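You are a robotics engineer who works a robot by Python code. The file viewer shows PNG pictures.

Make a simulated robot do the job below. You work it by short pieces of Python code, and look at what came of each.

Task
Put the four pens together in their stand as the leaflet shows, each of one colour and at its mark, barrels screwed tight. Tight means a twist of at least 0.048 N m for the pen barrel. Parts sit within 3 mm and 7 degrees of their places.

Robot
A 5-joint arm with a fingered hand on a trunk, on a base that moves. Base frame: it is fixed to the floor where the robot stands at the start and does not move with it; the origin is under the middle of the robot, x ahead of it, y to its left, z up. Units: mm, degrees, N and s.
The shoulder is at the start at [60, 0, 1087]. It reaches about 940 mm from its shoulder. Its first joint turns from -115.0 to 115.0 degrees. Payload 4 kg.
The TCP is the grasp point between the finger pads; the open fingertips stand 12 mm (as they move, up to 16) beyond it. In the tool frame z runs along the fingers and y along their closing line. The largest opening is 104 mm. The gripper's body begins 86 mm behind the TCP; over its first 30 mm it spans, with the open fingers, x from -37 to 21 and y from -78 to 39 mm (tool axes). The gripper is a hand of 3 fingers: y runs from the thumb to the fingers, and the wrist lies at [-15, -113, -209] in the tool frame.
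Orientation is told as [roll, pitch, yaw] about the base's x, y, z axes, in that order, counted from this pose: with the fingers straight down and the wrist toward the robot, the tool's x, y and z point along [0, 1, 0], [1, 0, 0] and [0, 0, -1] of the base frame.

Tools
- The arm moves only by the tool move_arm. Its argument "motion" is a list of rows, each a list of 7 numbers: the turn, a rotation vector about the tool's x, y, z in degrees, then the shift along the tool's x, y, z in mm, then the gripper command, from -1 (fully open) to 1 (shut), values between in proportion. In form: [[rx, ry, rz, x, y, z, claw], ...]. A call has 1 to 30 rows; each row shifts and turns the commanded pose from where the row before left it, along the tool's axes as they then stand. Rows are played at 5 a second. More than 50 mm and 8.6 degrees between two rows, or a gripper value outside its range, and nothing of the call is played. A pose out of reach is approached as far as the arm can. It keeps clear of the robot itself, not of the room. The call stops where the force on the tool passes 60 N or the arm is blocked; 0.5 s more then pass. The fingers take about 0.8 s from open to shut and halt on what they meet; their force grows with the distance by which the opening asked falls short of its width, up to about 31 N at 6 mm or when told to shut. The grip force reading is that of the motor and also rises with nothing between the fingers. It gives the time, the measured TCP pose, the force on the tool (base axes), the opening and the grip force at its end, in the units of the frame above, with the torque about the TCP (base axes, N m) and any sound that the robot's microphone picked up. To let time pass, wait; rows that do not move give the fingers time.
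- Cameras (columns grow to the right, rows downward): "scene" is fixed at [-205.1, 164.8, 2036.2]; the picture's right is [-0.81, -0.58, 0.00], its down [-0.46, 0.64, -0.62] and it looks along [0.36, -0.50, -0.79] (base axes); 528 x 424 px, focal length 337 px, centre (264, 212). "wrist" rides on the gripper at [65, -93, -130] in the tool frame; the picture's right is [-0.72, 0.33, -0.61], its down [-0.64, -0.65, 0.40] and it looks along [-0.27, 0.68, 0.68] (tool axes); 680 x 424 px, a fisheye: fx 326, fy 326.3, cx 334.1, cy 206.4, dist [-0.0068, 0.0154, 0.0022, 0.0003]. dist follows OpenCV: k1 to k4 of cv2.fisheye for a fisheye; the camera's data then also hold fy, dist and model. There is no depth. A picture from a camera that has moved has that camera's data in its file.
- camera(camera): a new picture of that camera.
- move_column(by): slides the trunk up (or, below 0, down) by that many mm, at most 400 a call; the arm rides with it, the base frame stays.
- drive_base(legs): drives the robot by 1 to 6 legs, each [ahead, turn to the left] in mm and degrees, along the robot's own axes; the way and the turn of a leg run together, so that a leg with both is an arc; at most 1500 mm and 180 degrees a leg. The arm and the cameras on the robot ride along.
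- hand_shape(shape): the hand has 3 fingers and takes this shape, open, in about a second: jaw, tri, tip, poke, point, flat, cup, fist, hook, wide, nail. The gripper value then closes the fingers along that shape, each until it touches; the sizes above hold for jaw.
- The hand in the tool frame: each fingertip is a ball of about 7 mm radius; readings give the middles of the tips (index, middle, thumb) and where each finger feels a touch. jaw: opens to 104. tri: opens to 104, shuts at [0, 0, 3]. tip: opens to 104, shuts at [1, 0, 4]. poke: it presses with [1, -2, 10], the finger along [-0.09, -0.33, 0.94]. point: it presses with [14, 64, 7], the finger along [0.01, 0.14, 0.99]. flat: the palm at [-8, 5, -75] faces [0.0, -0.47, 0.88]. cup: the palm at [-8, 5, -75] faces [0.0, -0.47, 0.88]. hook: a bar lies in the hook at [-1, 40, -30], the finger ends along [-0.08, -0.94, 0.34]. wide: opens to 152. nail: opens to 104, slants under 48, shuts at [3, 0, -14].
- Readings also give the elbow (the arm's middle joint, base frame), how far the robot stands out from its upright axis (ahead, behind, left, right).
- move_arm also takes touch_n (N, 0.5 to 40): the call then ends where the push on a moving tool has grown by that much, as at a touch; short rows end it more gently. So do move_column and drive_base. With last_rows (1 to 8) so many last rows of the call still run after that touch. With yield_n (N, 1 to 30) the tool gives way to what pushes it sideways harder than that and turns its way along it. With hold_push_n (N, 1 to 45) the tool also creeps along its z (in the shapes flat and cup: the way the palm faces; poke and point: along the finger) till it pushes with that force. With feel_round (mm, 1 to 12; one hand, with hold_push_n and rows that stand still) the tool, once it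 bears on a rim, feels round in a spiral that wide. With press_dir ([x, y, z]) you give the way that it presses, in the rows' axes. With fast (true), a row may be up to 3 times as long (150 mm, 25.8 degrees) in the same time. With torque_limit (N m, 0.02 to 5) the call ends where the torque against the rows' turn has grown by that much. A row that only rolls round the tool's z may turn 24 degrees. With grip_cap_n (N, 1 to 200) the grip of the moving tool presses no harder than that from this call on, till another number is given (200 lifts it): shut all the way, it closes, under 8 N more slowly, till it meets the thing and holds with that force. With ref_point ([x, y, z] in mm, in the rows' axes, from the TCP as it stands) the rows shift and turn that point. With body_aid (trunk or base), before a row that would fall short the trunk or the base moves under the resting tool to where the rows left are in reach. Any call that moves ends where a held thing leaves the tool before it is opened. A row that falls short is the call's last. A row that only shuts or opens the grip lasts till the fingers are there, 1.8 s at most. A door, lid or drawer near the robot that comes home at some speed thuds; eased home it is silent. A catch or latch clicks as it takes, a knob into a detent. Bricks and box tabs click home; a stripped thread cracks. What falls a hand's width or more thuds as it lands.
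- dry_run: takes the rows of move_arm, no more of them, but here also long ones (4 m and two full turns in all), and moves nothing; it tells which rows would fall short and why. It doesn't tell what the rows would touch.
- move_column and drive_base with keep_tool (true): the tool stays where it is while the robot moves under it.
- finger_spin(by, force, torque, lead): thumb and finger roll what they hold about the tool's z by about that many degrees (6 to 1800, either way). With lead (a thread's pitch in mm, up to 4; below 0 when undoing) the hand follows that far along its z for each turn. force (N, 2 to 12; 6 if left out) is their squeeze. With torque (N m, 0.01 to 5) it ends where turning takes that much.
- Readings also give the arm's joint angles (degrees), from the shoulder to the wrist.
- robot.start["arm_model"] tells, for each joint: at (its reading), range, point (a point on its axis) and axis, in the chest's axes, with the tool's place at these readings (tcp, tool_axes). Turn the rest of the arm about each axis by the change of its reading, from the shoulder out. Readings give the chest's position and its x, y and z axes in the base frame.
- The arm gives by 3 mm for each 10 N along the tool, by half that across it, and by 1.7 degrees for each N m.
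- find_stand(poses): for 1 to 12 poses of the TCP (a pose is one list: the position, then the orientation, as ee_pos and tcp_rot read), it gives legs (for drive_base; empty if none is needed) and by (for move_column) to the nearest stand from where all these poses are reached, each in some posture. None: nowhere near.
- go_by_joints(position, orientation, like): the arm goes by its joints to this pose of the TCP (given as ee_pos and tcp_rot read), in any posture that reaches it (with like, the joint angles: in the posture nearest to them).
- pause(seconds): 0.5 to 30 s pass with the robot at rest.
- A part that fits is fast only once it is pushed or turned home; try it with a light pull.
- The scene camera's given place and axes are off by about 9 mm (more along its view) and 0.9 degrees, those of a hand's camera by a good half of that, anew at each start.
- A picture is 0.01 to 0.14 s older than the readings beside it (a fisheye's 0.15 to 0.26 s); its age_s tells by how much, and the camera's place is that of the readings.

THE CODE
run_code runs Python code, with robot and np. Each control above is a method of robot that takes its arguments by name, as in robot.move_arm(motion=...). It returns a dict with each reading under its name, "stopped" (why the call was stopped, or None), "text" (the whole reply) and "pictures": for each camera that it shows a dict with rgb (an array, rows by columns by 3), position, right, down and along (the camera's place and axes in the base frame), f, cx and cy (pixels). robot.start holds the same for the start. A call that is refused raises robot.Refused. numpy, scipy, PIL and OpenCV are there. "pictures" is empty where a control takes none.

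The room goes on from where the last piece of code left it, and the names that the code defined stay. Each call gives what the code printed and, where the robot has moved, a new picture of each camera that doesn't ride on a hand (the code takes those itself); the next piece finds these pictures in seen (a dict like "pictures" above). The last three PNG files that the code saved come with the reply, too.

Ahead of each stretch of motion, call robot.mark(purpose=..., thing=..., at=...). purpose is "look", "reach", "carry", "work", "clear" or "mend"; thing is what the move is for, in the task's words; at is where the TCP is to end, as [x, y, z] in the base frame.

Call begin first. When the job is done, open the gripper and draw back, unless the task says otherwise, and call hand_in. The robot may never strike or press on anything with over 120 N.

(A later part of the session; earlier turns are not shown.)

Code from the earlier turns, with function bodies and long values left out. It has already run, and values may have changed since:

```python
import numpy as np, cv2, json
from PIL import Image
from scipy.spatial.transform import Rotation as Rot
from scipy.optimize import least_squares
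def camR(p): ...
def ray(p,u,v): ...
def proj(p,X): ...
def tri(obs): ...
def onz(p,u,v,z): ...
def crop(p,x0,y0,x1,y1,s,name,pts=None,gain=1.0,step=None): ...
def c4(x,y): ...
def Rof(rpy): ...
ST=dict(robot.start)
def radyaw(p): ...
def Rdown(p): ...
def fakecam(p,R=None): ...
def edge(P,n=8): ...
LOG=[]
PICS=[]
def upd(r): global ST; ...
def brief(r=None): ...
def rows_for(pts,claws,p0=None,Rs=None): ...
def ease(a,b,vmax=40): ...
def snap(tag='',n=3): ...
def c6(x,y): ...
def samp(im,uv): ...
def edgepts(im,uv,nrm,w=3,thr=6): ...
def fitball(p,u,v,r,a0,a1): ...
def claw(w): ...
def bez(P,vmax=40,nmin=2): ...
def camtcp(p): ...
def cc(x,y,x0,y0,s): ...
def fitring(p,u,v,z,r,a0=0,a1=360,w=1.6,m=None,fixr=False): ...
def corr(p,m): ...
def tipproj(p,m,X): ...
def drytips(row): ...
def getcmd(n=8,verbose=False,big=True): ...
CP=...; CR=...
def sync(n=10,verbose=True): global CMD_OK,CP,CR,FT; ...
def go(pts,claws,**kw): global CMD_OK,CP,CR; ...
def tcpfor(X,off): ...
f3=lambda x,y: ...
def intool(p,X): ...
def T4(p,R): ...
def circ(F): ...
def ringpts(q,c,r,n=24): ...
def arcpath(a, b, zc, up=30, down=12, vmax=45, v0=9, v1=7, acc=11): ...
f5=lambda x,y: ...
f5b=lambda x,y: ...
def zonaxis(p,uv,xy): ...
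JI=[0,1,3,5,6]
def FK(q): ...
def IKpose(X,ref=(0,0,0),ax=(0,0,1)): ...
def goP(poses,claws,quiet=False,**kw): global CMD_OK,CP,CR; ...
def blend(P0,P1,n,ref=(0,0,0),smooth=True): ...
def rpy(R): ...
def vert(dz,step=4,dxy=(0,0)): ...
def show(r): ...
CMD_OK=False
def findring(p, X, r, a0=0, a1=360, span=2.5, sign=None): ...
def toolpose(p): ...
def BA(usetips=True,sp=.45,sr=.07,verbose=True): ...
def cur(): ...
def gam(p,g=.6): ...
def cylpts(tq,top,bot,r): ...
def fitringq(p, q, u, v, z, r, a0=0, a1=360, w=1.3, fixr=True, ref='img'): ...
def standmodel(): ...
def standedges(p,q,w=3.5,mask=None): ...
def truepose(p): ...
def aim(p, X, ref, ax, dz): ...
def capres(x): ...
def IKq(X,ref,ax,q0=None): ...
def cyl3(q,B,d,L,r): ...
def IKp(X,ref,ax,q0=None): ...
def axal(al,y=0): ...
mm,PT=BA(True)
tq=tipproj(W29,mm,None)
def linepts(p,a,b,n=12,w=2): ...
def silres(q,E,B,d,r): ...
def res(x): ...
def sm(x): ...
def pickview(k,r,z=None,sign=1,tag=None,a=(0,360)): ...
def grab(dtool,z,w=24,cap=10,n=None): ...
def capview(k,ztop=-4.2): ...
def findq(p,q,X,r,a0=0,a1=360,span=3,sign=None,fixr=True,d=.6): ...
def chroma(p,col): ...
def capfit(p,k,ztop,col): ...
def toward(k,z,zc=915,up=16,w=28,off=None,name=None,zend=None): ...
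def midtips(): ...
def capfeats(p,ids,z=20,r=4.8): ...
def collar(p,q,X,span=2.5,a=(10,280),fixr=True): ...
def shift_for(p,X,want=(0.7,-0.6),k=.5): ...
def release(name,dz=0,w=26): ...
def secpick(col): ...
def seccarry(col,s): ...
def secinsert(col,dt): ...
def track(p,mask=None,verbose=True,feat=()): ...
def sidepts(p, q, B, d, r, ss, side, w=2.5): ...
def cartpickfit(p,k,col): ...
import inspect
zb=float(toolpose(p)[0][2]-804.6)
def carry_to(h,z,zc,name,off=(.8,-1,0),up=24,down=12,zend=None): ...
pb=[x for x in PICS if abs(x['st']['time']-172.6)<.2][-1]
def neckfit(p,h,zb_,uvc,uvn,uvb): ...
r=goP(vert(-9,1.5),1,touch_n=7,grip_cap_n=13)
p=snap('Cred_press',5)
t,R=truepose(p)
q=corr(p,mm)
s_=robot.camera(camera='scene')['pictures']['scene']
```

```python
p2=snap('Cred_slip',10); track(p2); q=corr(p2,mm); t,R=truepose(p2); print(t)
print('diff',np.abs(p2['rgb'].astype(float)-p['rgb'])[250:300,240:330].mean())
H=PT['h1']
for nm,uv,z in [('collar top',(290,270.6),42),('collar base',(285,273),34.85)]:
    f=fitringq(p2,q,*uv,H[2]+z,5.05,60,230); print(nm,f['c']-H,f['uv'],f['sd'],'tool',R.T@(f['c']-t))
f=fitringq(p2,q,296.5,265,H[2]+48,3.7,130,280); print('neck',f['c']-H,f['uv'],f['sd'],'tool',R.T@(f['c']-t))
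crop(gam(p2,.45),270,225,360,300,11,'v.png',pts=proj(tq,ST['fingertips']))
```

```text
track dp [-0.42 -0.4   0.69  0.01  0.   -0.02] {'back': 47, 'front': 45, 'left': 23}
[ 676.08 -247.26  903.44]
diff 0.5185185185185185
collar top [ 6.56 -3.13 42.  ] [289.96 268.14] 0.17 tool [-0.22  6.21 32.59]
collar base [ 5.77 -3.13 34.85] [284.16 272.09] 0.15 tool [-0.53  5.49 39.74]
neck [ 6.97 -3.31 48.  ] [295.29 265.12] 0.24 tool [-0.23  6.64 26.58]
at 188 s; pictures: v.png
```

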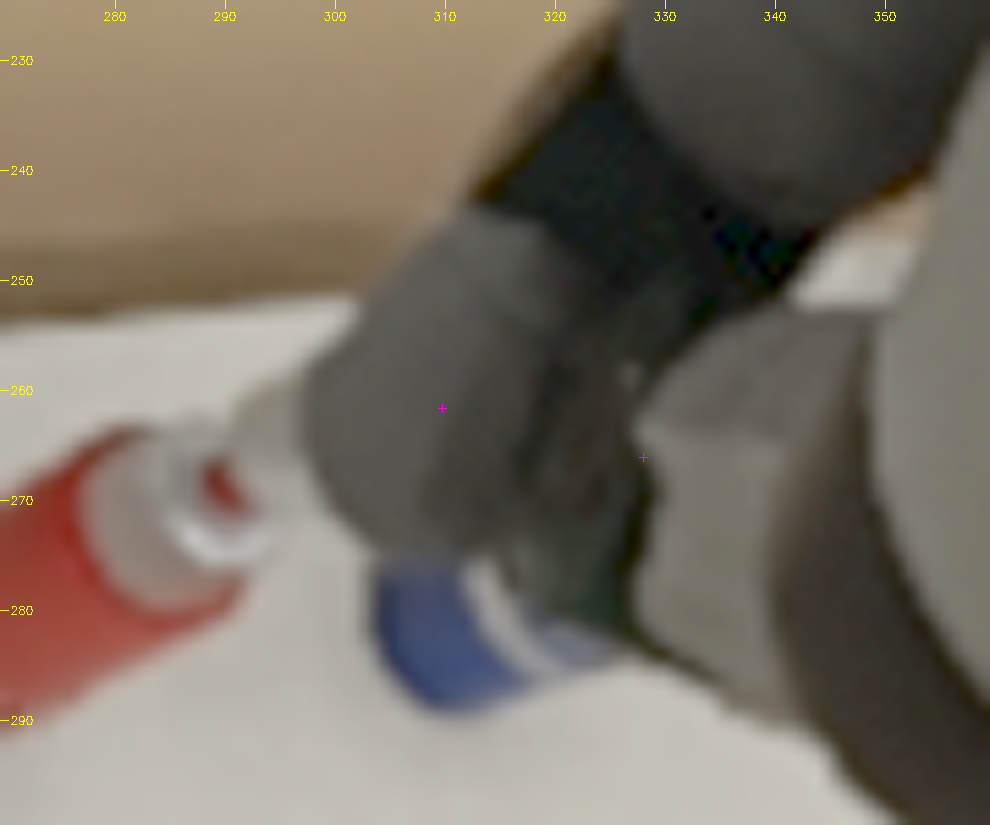

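```python
r0=robot.camera(camera='wrist'); print(r0.keys()); print(r0['text'])
pt=[x for x in PICS if x['tag']=='Cred_over'][-1]; qt=corr(pt,mm)
def overlay(q,H,ax=(0,0,1),lift=0):
    ax=np.array(ax,float); ax/=np.linalg.norm(ax)
    return np.vstack([ringpts(q,H+ax*z,r_,16) for z,r_ in [(0,7),(20+lift,7),(34.85+lift,6.4),(42+lift,5)]])
crop(gam(pt,.7),230,260,290,310,16,'v.png',pts=overlay(qt,H))
crop(gam(p2,.7),240,255,300,305,16,'v2.png',pts=overlay(q,H))
crop(gam(p2,.7),240,255,300,305,16,'v3.png',pts=overlay(q,H,(6.3/42,-2.8/42,1)))
```

```text
dict_keys(['stopped', 'text', 'taken', 'pictures'])
taken
at 188 s; pictures: v.png, v2.png, v3.png
```

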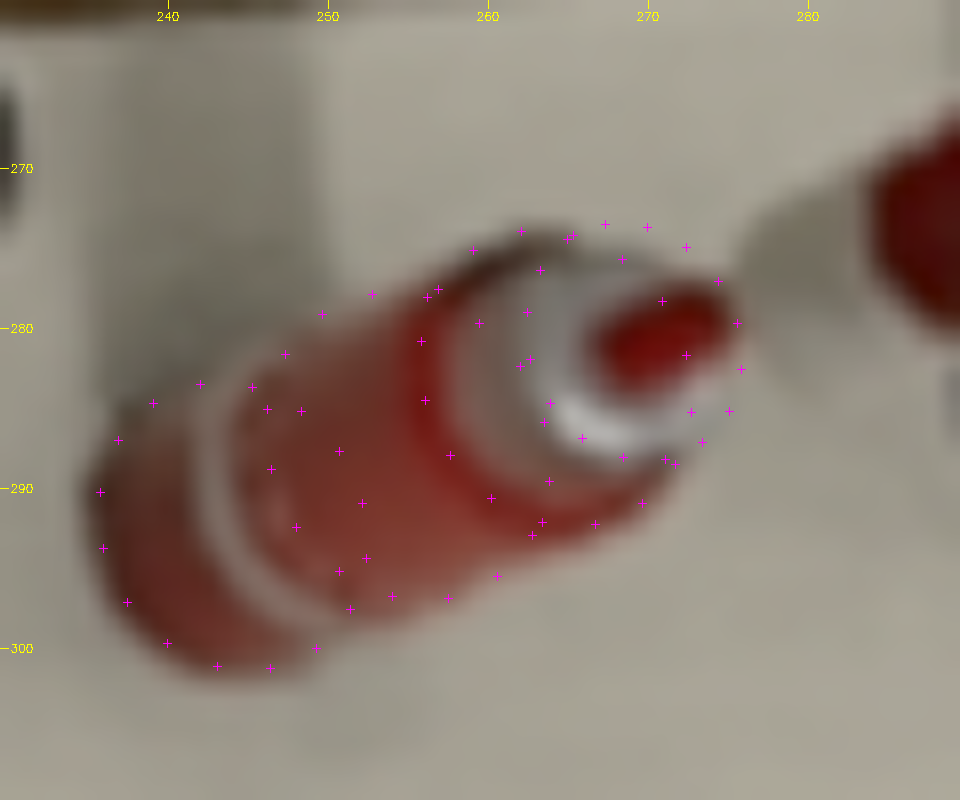

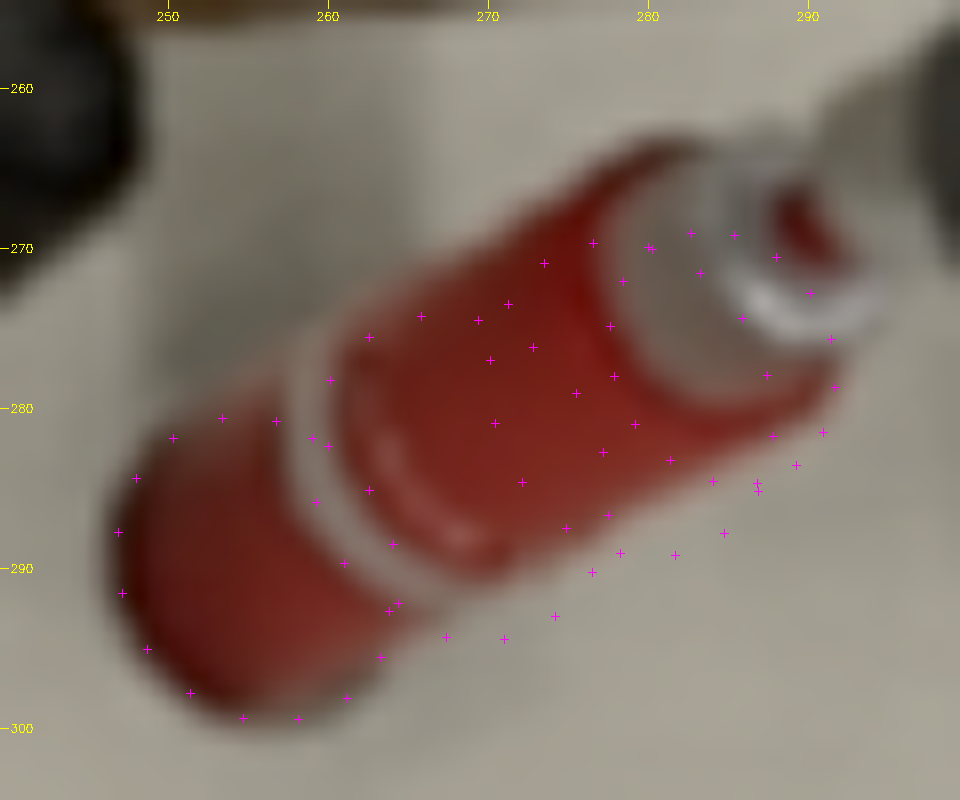

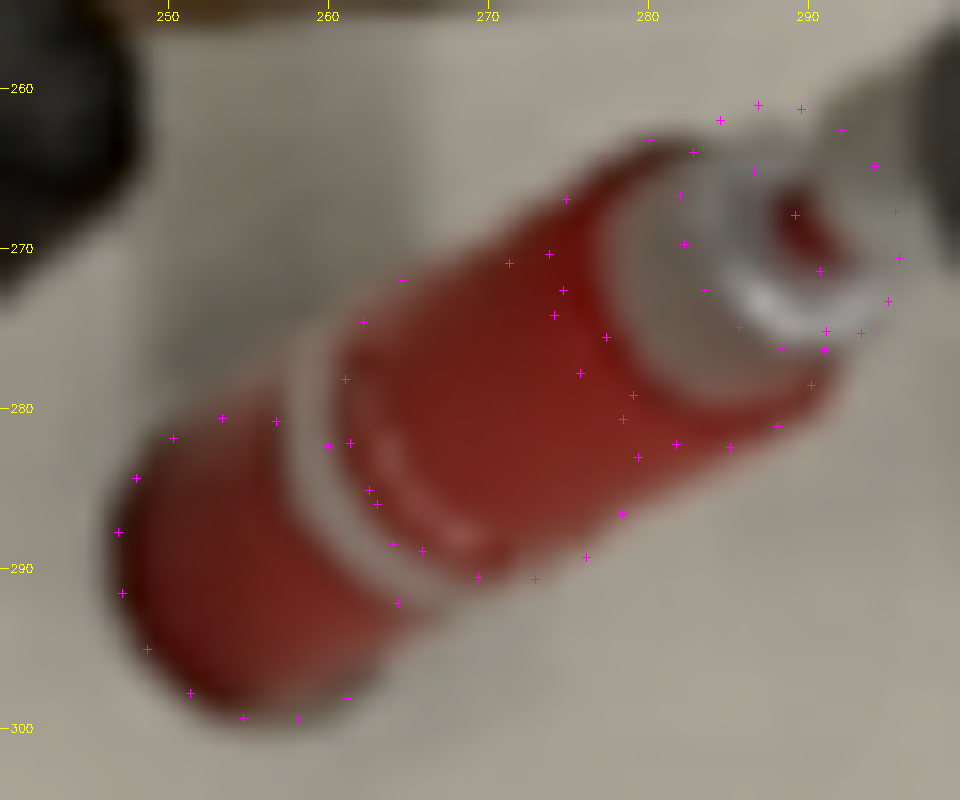

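```python
print([(i,x['tag']) for i,x in enumerate(PICS)])
px=PICS[69]; 
if 'dp' not in px: track(px)
qx=corr(px,mm)
pts=[]
for h in ['h0','h1','h2','h3']:
    print(h,proj(qx,PT[h]+[0,0,42]),proj(qx,PT[h]+[0,0,49.5]))
crop(gam(px,.7),230,240,380,320,8,'v.png')
px=PICS[67]; qx=corr(px,mm)
for h in ['h0','h1','h2','h3']:
    print(h,proj(qx,PT[h]+[0,0,42]),proj(qx,PT[h]+[0,0,49.5]))
```

```text
[(0, 'start'), (1, 'leaf'), (2, 'overAblack'), (3, 'overAblack2'), (4, 'gripAblack'), (5, 'overh0'), (6, 'overh0b'), (7, 'inh0'), (8, 'inh0b'), (9, 'inh0c'), (10, 'afterh0'), (11, 'tipopen'), (12, 'overAred'), (13, 'overAred'), (14, 'gripAred'), (15, 'overh1'), (16, 'overh1b'), (17, 'inh1'), (18, 'pullh1'), (19, 'pressh1'), (20, 'pullh1b'), (21, 'overh1c'), (22, 'pressh1b'), (23, 'stuck'), (24, 'stuck2'), (25, 'stuck3'), (26, 'stuck4'), (27, 'stuck4'), (28, 'stuck5'), (29, 'stuck6'), (30, 'stuck7'), (31, 'roll40'), (32, 'roll75'), (33, 'roll75b'), (34, 'roll75c'), (35, 'roll75d'), (36, 'roll75e'), (37, 'overAblue'), (38, 'grip'), (39, 'overh2'), (40, 'inh2'), (41, 'pullh2'), (42, 'overAgreen'), (43, 'grip'), (44, 'overh3'), (45, 'inh3'), (46, 'inh3b'), (47, 'overBblack'), (48, 'grip'), (49, 'gripB'), (50, 'gripB'), (51, 'overc0'), (52, 'inc0'), (53, 'pullc0'), (54, 'pullc0b'), (55, 'overBred'), (56, 'grip'), (57, 'overc1'), (58, 'inc1'), (59, 'overBblue'), (60, 'grip'), (61, 'overc2'), (62, 'inc2'), (63, 'overBgreen'), (64, 'grip'), (65, 'overc3'), (66, 'inc3'), (67, 'overCblack'), (68, 'grip'), (69, 'overn0'), (70, 'overn0'), (71, 'inn0'), (72, 'Cblack_press'), (73, 'overCred'), (74, 'grip'), (75, 'Cred_over'), (76, 'Cred_touch'), (77, 'Cred_press'), (78, 'Cred_slip')]
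h0 [272.3 283.6] [277.78 281.14]
h1 [330.81 277.91] [337.07 275.46]
h2 [375.87 272.44] [382.17 270.07]
h3 [410.4  267.61] [416.4  265.37]
h0 [493.49 398.48] [501.54 397.63]
h1 [515.24 392.22] [522.38 391.24]
h2 [531.76 387.01] [538.14 385.98]
h3 [544.68 382.66] [550.44 381.63]
at 188 s; pictures: v.png
```

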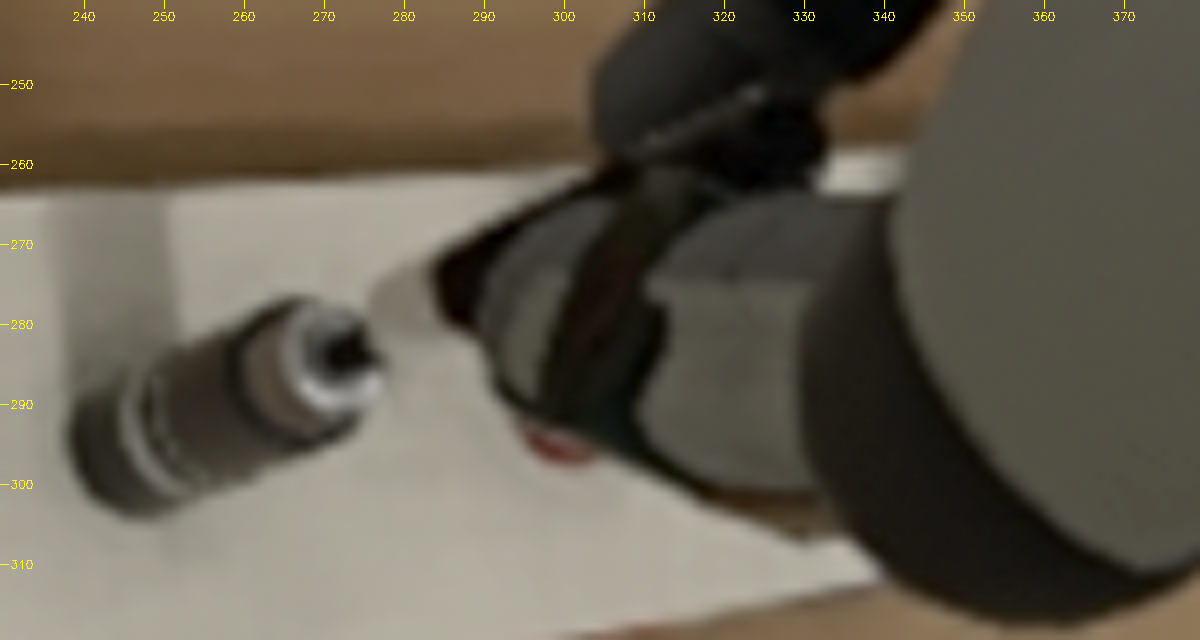

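```python
for i,h,nm in [(65,'h2','v.png'),(61,'h1','v2.png')]:
    px=PICS[i]
    if 'dp' not in px: track(px)
    qx=corr(px,mm); c=proj(qx,PT[h]+[0,0,42]).astype(int)
    crop(gam(px,.7),c[0]-25,c[1]-18,c[0]+25,c[1]+18,20,nm,pts=np.vstack([ringpts(qx,PT[h]+[0,0,42],5,12),ringpts(qx,PT[h]+[0,0,49.5],2.1,8)]))
px=PICS[55]; crop(gam(px,.6),270,235,350,300,12,'v3.png')
```

```text
at 188 s; pictures: v.png, v2.png, v3.png
```

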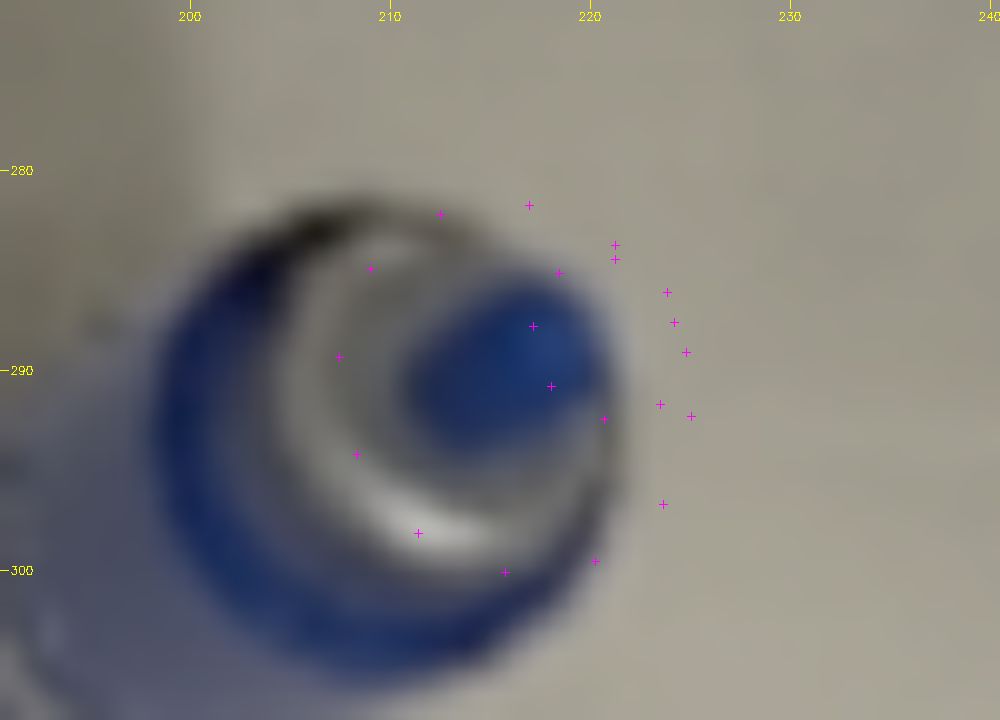

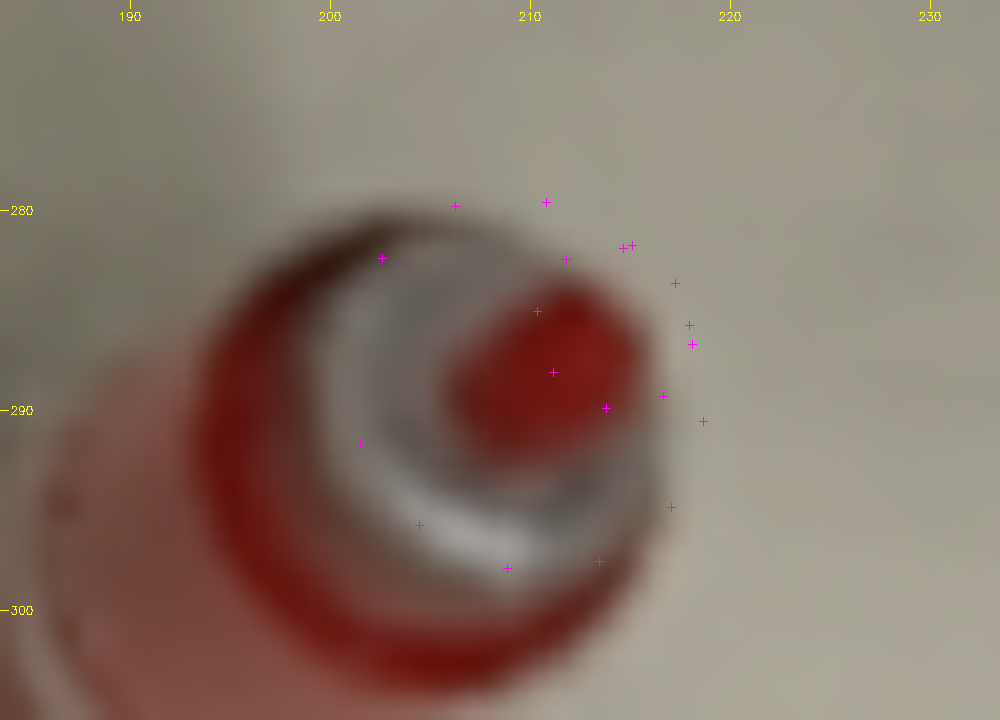

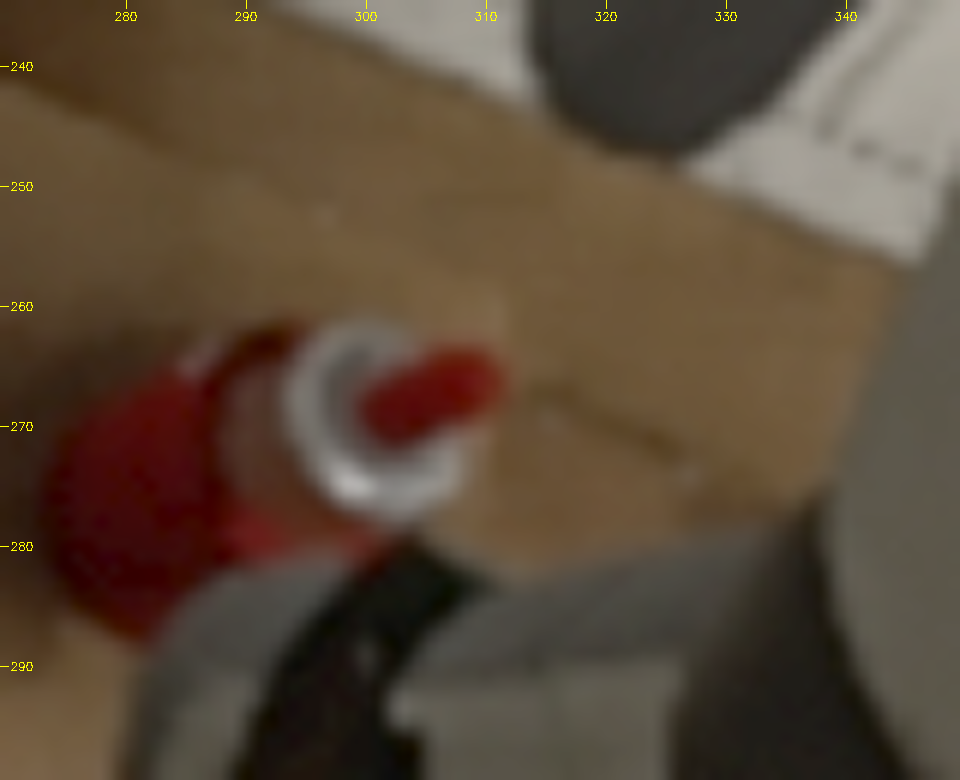

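```python
robot.mark(purpose='mend',thing='red cartridge',at=[676.,-247.,903.])
r=upd(robot.pause(seconds=1.5)); print(r['text'])
p3=snap('Cred_slip2',10); track(p3); q=corr(p3,mm)
print('diff',np.abs(p3['rgb'].astype(float)-p2['rgb'])[250:300,240:330].mean())
crop(gam(p3,.45),240,225,360,305,9,'v.png',pts=proj(tq,ST['fingertips']))
for L in LOG[-14:]:
    if 'mean force' in L['text']: print(L['time'],L['mean force'],L['torque'])
```

```text
time: 189.7
ee_pos: [676.9, -247.0, 902.8]
tcp_rot: [0.0, 0.1, -23.1]
contact_force: [-0.3, -0.5, 0.0]
mean force: [-0.18, -0.05, 0.07]
torque: [-0.03, -0.02, 0.02]
gripper_width: 0.0
finger_force: 13.4
shape: tip
fingertips: [[3.2, -2.8, 0.0], [-8.6, -2.2, -59.0], [-7.2, 1.8, -0.9]]
joint angles: [23.2, 42.3, 0.0, 88.0, 0.0, 12.8, 0.0]
elbow: [295.1, -104.4, 1313.6]
trunk travel left (down, up): [-600.0, 390.0]
robot x, y, heading: [-1.5, -1.8, 0.2]
stands out: [720.0, 286.0, 326.0, 326.0]
chest position: [-0.8, -1.1, 1087.3]
chest axes: [[1.0, 0.0, 0.0], [0.0, 1.0, 0.0], [0.0, 0.0, 1.0]]
track dp [-0.35 -0.42 -0.45 -0.    0.   -0.01] {'back': 45, 'front': 45, 'left': 23}
diff 4.065703703703703
161.6 [-0.19, 0.28, 0.08] [0.02, -0.03, 0.01]
165.1 [-0.08, 0.44, 0.15] [-0.03, 0.01, -0.03]
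167.5 [0.2, 0.21, 0.32] [0.03, 0.01, -0.03]
170.5 [0.21, -0.27, 0.01] [0.0, 0.01, 0.01]
175.8 [-0.2, -0.02, -0.01] [0.01, 0.0, -0.01]
178.7 [-0.07, 0.21, 0.54] [0.01, 0.02, -0.01]
181.1 [0.19, -0.12, 0.46] [-0.02, 0.01, -0.04]
184.5 [-0.05, 0.1, 0.36] [-0.01, -0.02, -0.01]
189.7 [-0.18, -0.05, 0.07] [-0.03, -0.02, 0.02]
at 190 s; pictures: scene, v.png
```

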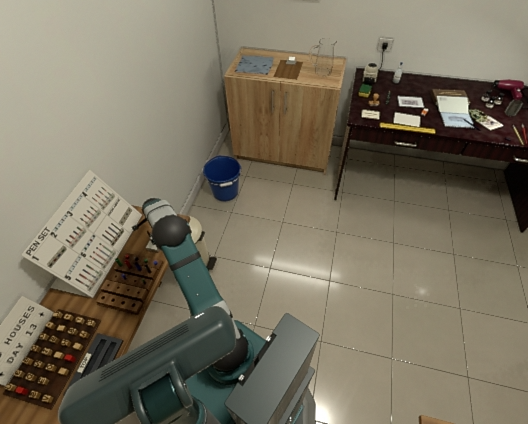

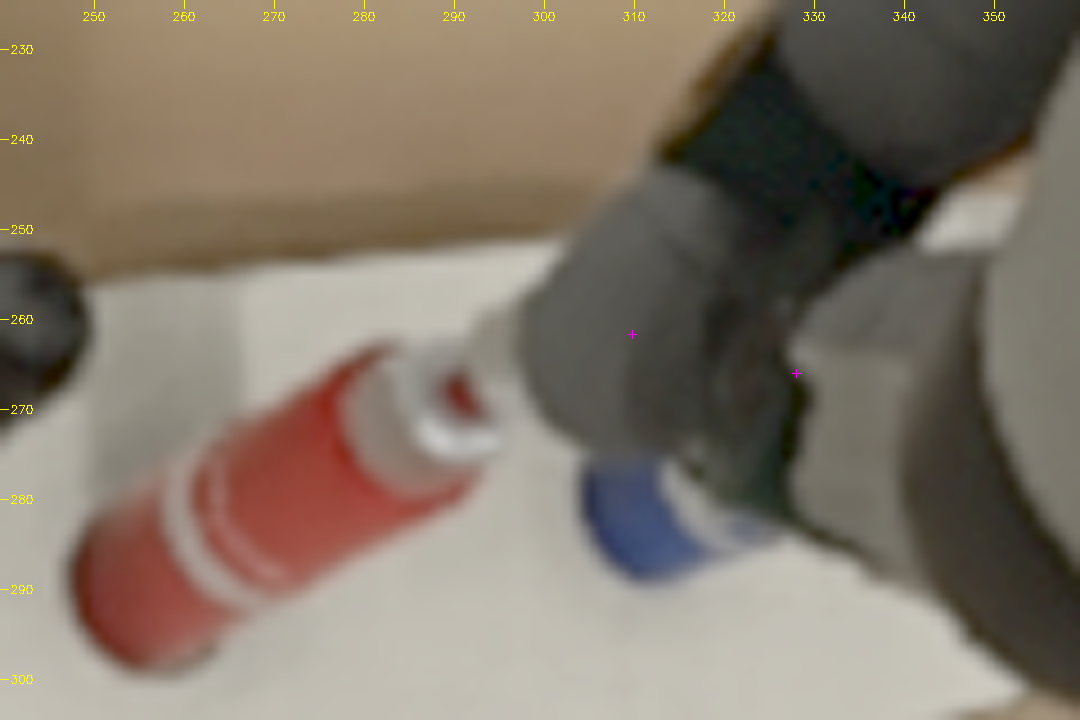

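```python
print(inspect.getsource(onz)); 
def ray(q,u,v):
    a=onz(q,u,v,0.); b=onz(q,u,v,100.); return a,(b-a)/100
def onx(u,v,x):
    a,d=ray(tq,u,v); return a+d*(x-a[0])/d[0]
for uv in [(310,262),(324,243),(339,228),(352,212),(368,195),(385,178)]:
    print(uv,[onx(*uv,x).round(1) for x in (3,6)])
t,R=truepose(p3)
f1=fitringq(p3,q,291,269.5,H[2]+41.5,5.0,60,230); f2=fitringq(p3,q,296.5,264.5,H[2]+47.3,3.7,130,280)
print(f1['c']-H,f2['c']-H,R.T@(f2['c']-t))
N=R.T@(f2['c']-t)
pts=[]
for tx,ty in [(0,.15),(-.15,.15),(-.2,.25)]:
    pts+= [proj(tq,N+np.array([tx,ty,-1])*s) for s in (0,9,20,30,40,46)]
crop(gam(p3,.4),280,190,400,290,9,'v.png',pts=np.array(pts))
```

```text
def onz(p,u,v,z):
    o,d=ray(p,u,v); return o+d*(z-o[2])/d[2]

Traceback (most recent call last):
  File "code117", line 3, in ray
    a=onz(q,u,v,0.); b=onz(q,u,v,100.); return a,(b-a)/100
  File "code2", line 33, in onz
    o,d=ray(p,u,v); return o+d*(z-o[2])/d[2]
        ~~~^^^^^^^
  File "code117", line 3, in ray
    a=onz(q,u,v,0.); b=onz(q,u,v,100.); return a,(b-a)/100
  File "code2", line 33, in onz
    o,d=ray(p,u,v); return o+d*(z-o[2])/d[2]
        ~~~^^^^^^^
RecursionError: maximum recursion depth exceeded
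at 190 s; pictures: none, as the robot has not moved
```

```python
import linecache,re
srcs={k:''.join(linecache.getlines(k)) for k in list(linecache.cache) if k.startswith('code')}
hits=[k for k,v in srcs.items() if re.search(r'^def ray\(',v,re.M)]; print(hits)
import ast
for k in hits[:-1]:
    for n in ast.parse(srcs[k]).body:
        if isinstance(n,ast.FunctionDef) and n.name=='ray':
            code=ast.get_source_segment(srcs[k],n); print(k,code)
exec(code,globals())
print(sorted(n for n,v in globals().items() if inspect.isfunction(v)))
```

```text
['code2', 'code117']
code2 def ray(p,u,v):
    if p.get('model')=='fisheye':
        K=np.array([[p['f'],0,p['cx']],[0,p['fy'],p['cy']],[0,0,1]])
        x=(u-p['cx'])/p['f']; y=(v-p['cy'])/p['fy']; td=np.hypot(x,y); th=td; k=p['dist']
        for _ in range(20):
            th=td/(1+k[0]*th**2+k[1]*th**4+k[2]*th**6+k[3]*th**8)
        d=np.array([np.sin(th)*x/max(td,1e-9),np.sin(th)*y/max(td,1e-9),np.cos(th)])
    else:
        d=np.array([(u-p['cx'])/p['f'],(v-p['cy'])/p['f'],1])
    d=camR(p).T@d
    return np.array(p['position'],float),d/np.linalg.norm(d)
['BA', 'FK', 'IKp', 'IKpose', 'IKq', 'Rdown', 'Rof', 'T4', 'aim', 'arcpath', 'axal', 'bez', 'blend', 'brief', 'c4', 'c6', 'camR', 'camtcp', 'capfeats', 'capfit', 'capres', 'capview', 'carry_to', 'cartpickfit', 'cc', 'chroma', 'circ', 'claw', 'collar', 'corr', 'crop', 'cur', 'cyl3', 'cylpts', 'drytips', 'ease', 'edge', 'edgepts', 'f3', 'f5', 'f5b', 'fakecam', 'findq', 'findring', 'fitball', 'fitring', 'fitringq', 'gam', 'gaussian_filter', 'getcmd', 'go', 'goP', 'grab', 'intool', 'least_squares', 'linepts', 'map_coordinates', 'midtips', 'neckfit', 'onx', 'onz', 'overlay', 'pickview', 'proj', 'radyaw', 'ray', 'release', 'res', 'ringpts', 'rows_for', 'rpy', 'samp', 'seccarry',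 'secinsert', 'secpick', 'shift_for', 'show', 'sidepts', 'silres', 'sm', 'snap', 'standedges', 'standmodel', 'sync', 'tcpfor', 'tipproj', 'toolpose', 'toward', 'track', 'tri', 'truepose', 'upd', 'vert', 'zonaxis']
at 190 s; pictures: none, as the robot has not moved
```

```python
def onx(u,v,x):
    a,d=ray(tq,u,v); return a+d*(x-a[0])/d[0]
for uv in [(310,262),(324,243),(339,228),(352,212),(368,195),(385,178)]:
    print(uv,[onx(*uv,x).round(1) for x in (3,6,9)])
t,R=truepose(p3)
f1=fitringq(p3,q,291,269.5,H[2]+41.5,5.0,60,230); f2=fitringq(p3,q,296.5,264.5,H[2]+47.3,3.7,130,280)
print(f1['c']-H,f2['c']-H,R.T@(f2['c']-t))
N=R.T@(f2['c']-t)
pts=[]
for tx,ty in [(0,.15),(-.15,.15),(-.2,.25)]:
    pts+= [proj(tq,N+np.array([tx,ty,-1])*s) for s in (0,9,20,30,40,46)]
crop(gam(p3,.4),280,190,400,290,9,'v.png',pts=np.array(pts))
```

```text
(310, 262) [array([ 3. , -2.9, -0.1]), array([ 6. , -7.9, -7.3]), array([  9. , -12.9, -14.6])]
(324, 243) [array([ 3. ,  8.4, -5.9]), array([  6. ,   2.8, -12.8]), array([  9. ,  -2.7, -19.8])]
(339, 228) [array([  3. ,  15.2, -15.2]), array([  6. ,   9.3, -21.7]), array([  9. ,   3.3, -28.1])]
(352, 212) [array([  3. ,  24.1, -21.8]), array([  6. ,  17.7, -27.9]), array([  9. ,  11.3, -34. ])]
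(368, 195) [array([  3. ,  32.2, -31.3]), array([  6. ,  25.3, -36.8]), array([  9. ,  18.5, -42.4])]
(385, 178) [array([  3. ,  39.4, -41.8]), array([  6. ,  32.2, -46.8]), array([  9. ,  24.9, -51.8])]
[ 6.77 -2.91 41.5 ] [ 7.48 -3.71 47.3 ] [-0.41  7.2  26.18]
at 190 s; pictures: v.png
```

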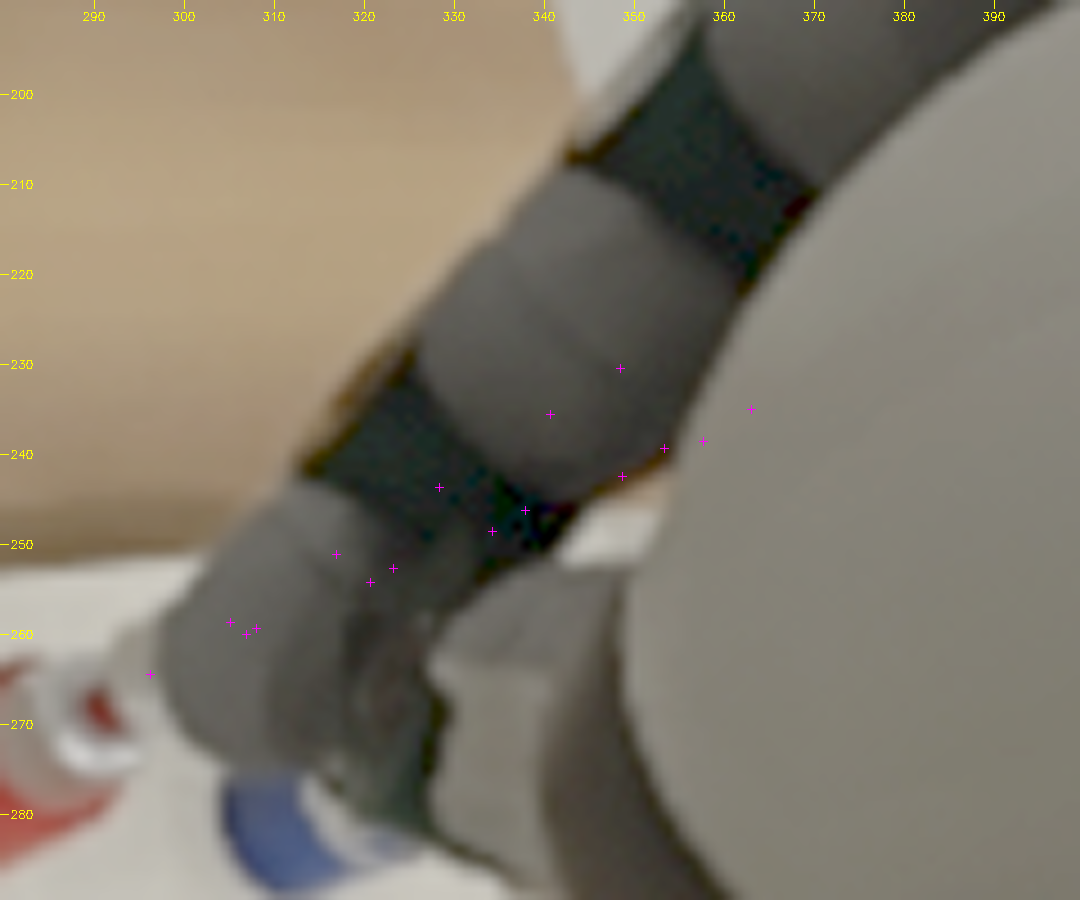

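```python
print(CMD_OK,CP)
robot.mark(purpose='mend',thing='red cartridge',at=[float(CP[0]),float(CP[1]),float(CP[2]+32)])
ps=vert(32,2)
r=goP(ps+[ps[-1]]*3,1); show(r)
p4=snap('Cred_lift',8); track(p4); q=corr(p4,mm); print(truepose(p4)[0])
crop(gam(p4,.55),215,215,345,320,8,'v.png',pts=overlay(q,H))
```

```text
True [ 675.98 -247.84  903.47]
t 193.6 pos [675.7, -248.0, 934.2] rot [0.0, 0.1, -23.1] F [0.3, 0.1, 0.5] T [0.01, 0.0, -0.02] w 0.0 ff 13.2 stop None
    mean force: [-0.15, -0.01, -0.07] | fingertips: [[3.0, -3.1, 0.5], [-8.6, -2.2, -59.0], [-7.2, 1.8, -0.9]]
track dp [ 0.57 -0.11 -0.51  0.01 -0.   -0.03] {'back': 57, 'front': 54, 'left': 23}
[ 675.48 -247.78  934.16]
at 194 s; pictures: scene, v.png
```

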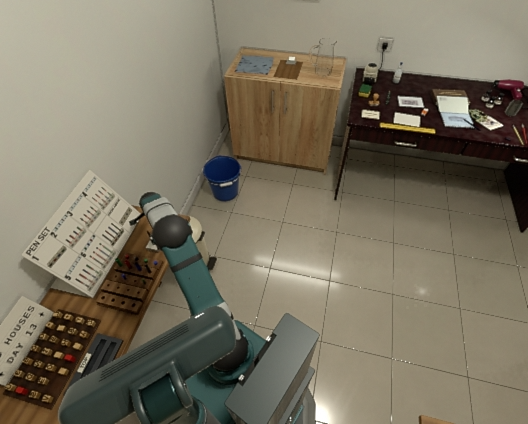

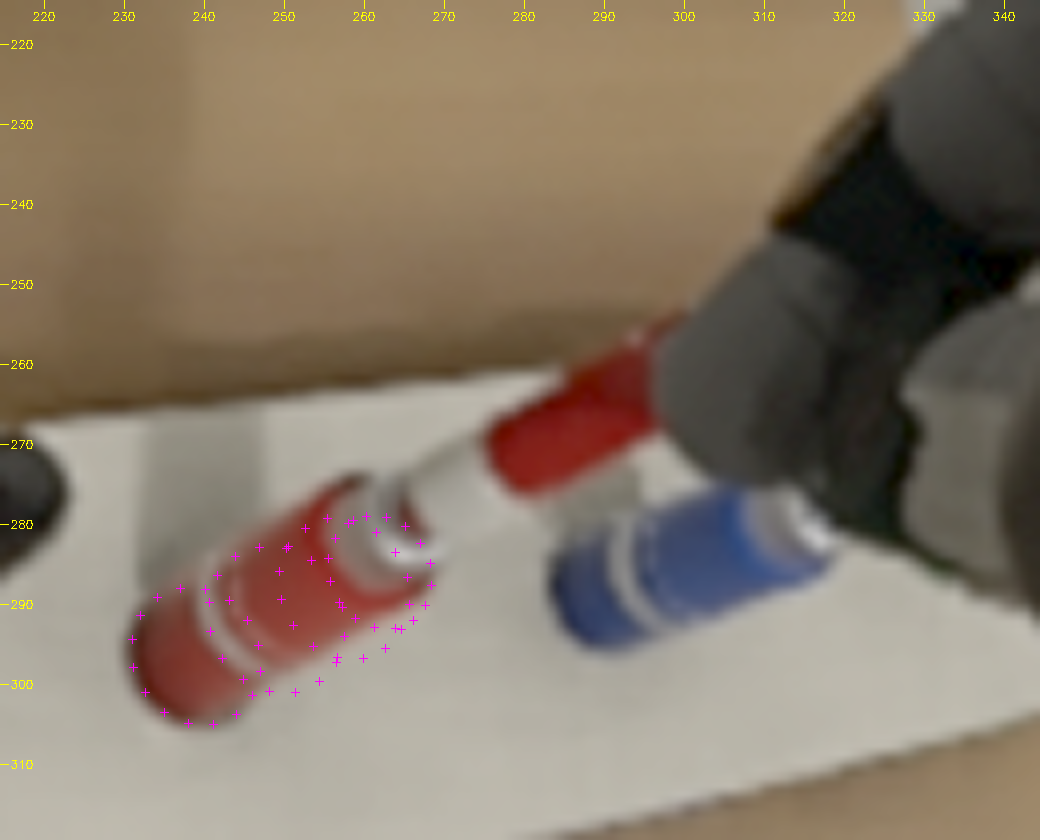

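```python
q3=corr(p3,mm); q4=corr(p4,mm)
crop(gam(p4,.7),250,248,305,295,18,'v.png')
```

```text
at 194 s; pictures: v.png
```

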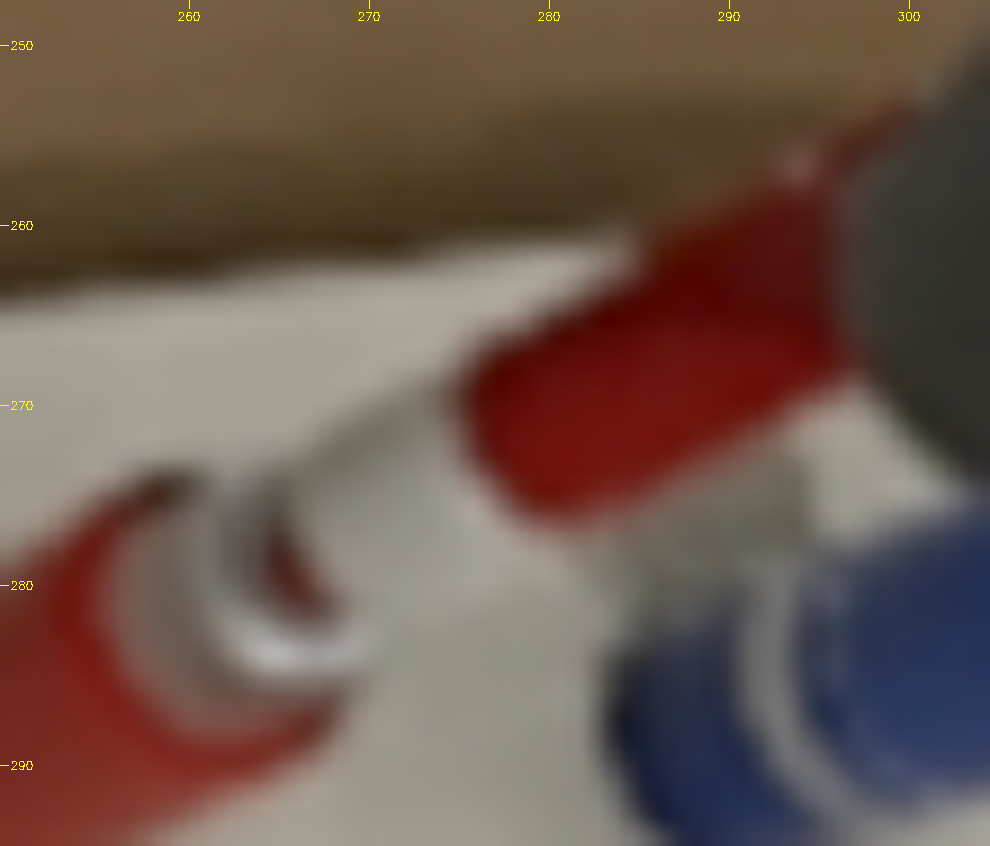

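```python
def ringedge(p,q,C,d,r,a0,a1,w=1.5,n=24):
    e1=np.cross(d,[0,1.,0]); e1/=np.linalg.norm(e1); e2=np.cross(d,e1); a=np.radians(np.arange(0,360,360/72))
    D=np.cos(a)[:,None]*e1+np.sin(a)[:,None]*e2; uv=proj(q,C+r*D); nr=proj(q,C+(r+.1)*D)-uv; nr/=np.linalg.norm(nr,axis=1)[:,None]
    ang=(np.degrees(np.arctan2(*(uv-proj(q,C)).T[::-1]))-a0)%360; k=ang<=a1-a0
    return edgepts(p['rgb'],uv[k],nr[k],w,2)[0]
def ringres(q,E,C,d,r):
    out=[]
    for e in E:
        o,v=ray(q,*e); X=o+v*((C-o)@d)/(v@d); out.append(np.linalg.norm(X-C)-r)
    return np.array(out)
up=np.array([0,0,1.])
# neck length from the upright, held cartridge
t,R=truepose(pt); B0=t+R@np.array([.7,-1.5,zb])
E0=ringedge(pt,qt,B0,up,3.8,130,250,w=1.5); E1=ringedge(pt,qt,B0+9*up,up,3.85,100,230,w=2)
f=least_squares(lambda x:np.r_[ringres(qt,E0,B0+[x[0],x[1],0],up,3.8),ringres(qt,E1,B0+[x[0],x[1],x[2]],up,3.85)],[0,0,9],loss='soft_l1',f_scale=.2); print(f.x,len(E0),len(E1)); Ln=f.x[2]
# pen axis from both pictures
for pp,qq,uvc,uvb in [(p3,q3,(291,269.5),(286,272)),(p4,q4,(266.5,279.5),(262,282))]:
    a=fitringq(pp,qq,*uvc,H[2]+41.5,5.0,60,230); b=fitringq(pp,qq,*uvb,H[2]+34.5,5.1,60,230); print(a['c']-H,b['c']-H,a['uv'],b['uv'])
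    pp['uvc'],pp['uvb']=a['uv'],b['uv']
print(tri([(q3,*p3['uvc']),(q4,*p4['uvc'])])[0]-H,tri([(q3,*p3['uvb']),(q4,*p4['uvb'])])[0]-H)
x=np.array([7.3,-3.5,.2,-.15])
for it in range(3):
    B=H+[x[0],x[1],47.3]; d=np.r_[x[2:4],1]; d/=np.linalg.norm(d)
    S1=sidepts(chroma(p4,'red'),q4,B,d,3.85,np.arange(12,30,1.5),1); S2=sidepts(chroma(p4,'red'),q4,B,d,3.85,np.arange(12,24,1.5),-1)
    E0=ringedge(p4,q4,B,d,3.8,120,220); E1=ringedge(p4,q4,B+Ln*d,d,3.85,100,230,w=2)
    def rs(x):
        B=H+[x[0],x[1],47.3]; d=np.r_[x[2:4],1]; d/=np.linalg.norm(d)
        return np.r_[silres(q4,np.vstack([S1,S2]),B,d,4.05),ringres(q4,E0,B,d,3.8),ringres(q4,E1,B+Ln*d,d,3.85)]
    f=least_squares(rs,x,loss='soft_l1',f_scale=.2); x=f.x
print(x,np.std(f.fun)); B=H+[x[0],x[1],47.3]; d=np.r_[x[2:4],1]; d/=np.linalg.norm(d)
t,R=truepose(p4); print('tilt in tool',R.T@d,'end',R.T@(B-t),'top',R.T@(B+46.8*d-t))
crop(gam(p4,.7),250,235,325,295,13,'v.png',pts=np.vstack([S1,S2,E0,E1,cyl3(q4,B,d,46.8,3.85)]))
```

```text
[ 0.05  0.18 10.51] 24 24
[ 6.77 -2.91 41.5 ] [ 5.83 -3.29 34.5 ] [290.14 267.6 ] [284.94 271.87]
[ 6.62 -2.52 41.5 ] [ 5.56 -2.84 34.5 ] [265.95 278.03] [261.83 281.71]
[ 5.29 -0.85 45.13] [ 3.87 -0.59 39.48]
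[ 6.44 -2.93  0.13 -0.13] 0.30851236289520256
tilt in tool [-0.07  0.17 -0.98] end [ 0.59  6.38 58.  ] top [-2.56 14.33 11.99]
at 194 s; pictures: v.png
```

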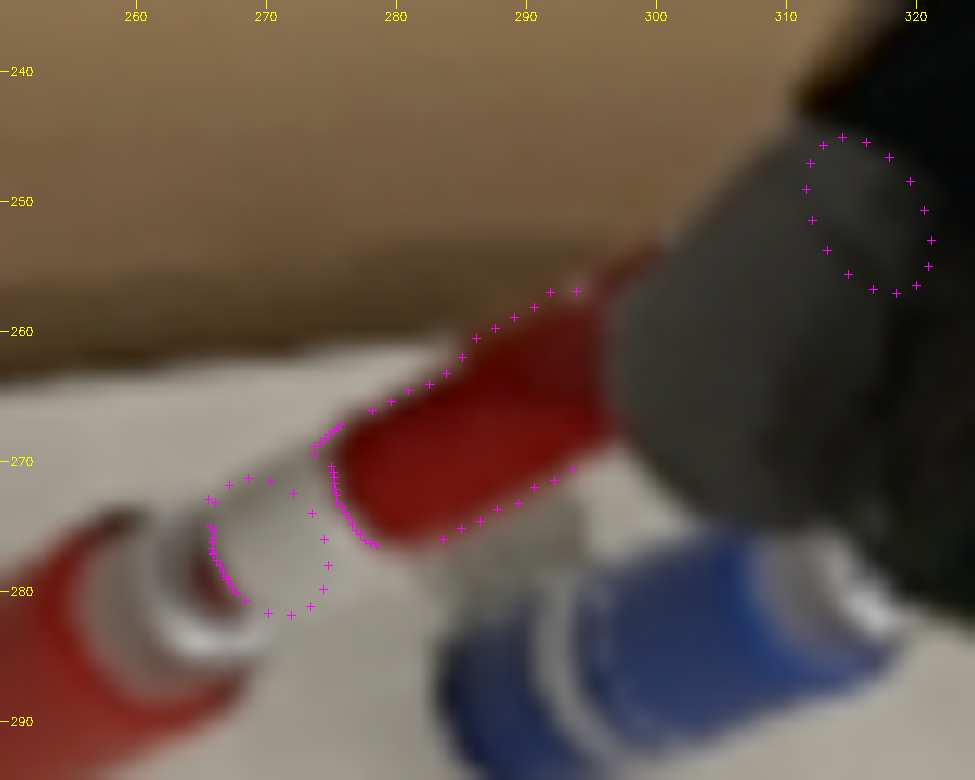

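```python
Bc,dc=B.copy(),d.copy()
G=Bc+33*dc
P=IKpose(G,np.array([.7,-.8,3.4]),-dc); print(P[0],rpy(P[1]),P[1][:,2],-dc)
```

```text
[ 686.11 -254.28  912.12] [ -7.57  -7.44 -14.3 ] [ 0.09 -0.16 -0.98] [-0.13  0.13 -0.98]
at 194 s; pictures: none, as the robot has not moved
```

```python
def IKdir(X,ref,dvec):
    ref=np.array(ref,float); dvec=np.array(dvec,float)/np.linalg.norm(dvec)
    def res(q):
        p,R=FK(q); return np.r_[p+R@ref-X,300*(R[:,2]-dvec)]
    q=least_squares(res,[ST['joint angles'][j] for j in JI]).x; p,R=FK(q)
    return np.array(X)-R@ref,R
PIN=np.array([.6,-.5,3.4])
Pg=IKdir(G,PIN,-dc); Ph=IKdir(Bc+dc*(46.8+16),PIN,-dc)
print(Pg[0],rpy(Pg[1]),Pg[1][:,2]); print(Ph[0],rpy(Ph[1]), CP)
P1=(CP+[0,0,6],CR)
ps=[(CP+[0,0,3],CR),P1]+blend(P1,Ph,6)
def rowsP(poses,claws):
    p,R=CP,CR;rows=[]
    if np.isscalar(claws): claws=[claws]*len(poses)
    for (q,Rn),c in zip(poses,claws):
        rows.append([*map(float,Rot.from_matrix(R.T@Rn).as_rotvec(degrees=True)),*map(float,R.T@(q-p)),float(c)]);p,R=np.array(q,float),Rn
    return rows
print(robot.dry_run(motion=rowsP(ps+blend(Ph,Pg,4),1))['text'])
```

```text
[ 686.42 -255.16  911.81] [  2.88  10.21 -28.89] [-0.13  0.13 -0.98]
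[ 690.31 -259.02  941.1 ] [  2.86  10.21 -29.02] [ 675.98 -247.84  935.47]
every row is in reach
fingertips at the last pose, as now bent (base frame): [[685.0, -251.0, 912.0], [688.0, -270.0, 970.0], [685.0, -262.0, 912.0]]
at 194 s; pictures: scene
```

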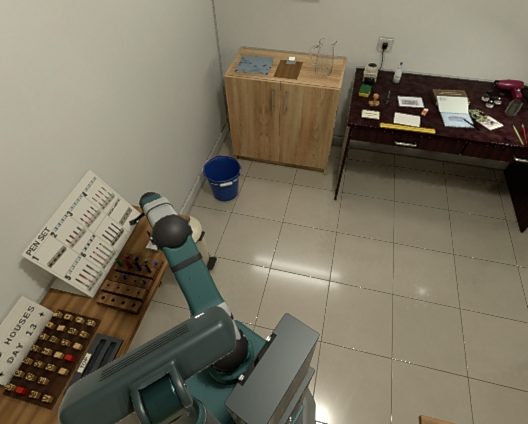

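```python
robot.mark(purpose='mend',thing='red cartridge',at=[float(v) for v in Pg[0]])
ps=[(CP+[0,0,3],CR),(CP+[0,0,6],CR)]+blend((CP+[0,0,6],CR),Ph,5)
r=goP(ps+[ps[-1]]*3,[1,1,1]+[claw(24)]*(len(ps)),grip_cap_n=9); show(r)
p5=snap('Cred_hover',8); track(p5); q5=corr(p5,mm); print(truepose(p5)[0])
crop(gam(p5,.6),230,225,340,310,9,'v.png',pts=np.vstack([cyl3(q5,Bc,dc,46.8,3.85),ringpts(q5,H,7,12)]))
```

```text
t 195.7 pos [690.8, -258.1, 940.9] rot [2.9, 10.0, -29.0] F [0.1, 0.1, 0.2] T [-0.02, 0.0, 0.02] w 24.0 ff 0.1 stop None
    mean force: [0.01, 0.07, -0.04] | fingertips: [[0.1, 18.8, 3.8], [-7.3, -3.9, -47.2], [0.7, -20.4, 2.6]]
track dp [-1.12 -0.35 -0.76 -0.    0.01 -0.06] {'back': 63, 'front': 52, 'left': 23}
[ 689.74 -258.21  940.42]
at 196 s; pictures: scene, v.png
```

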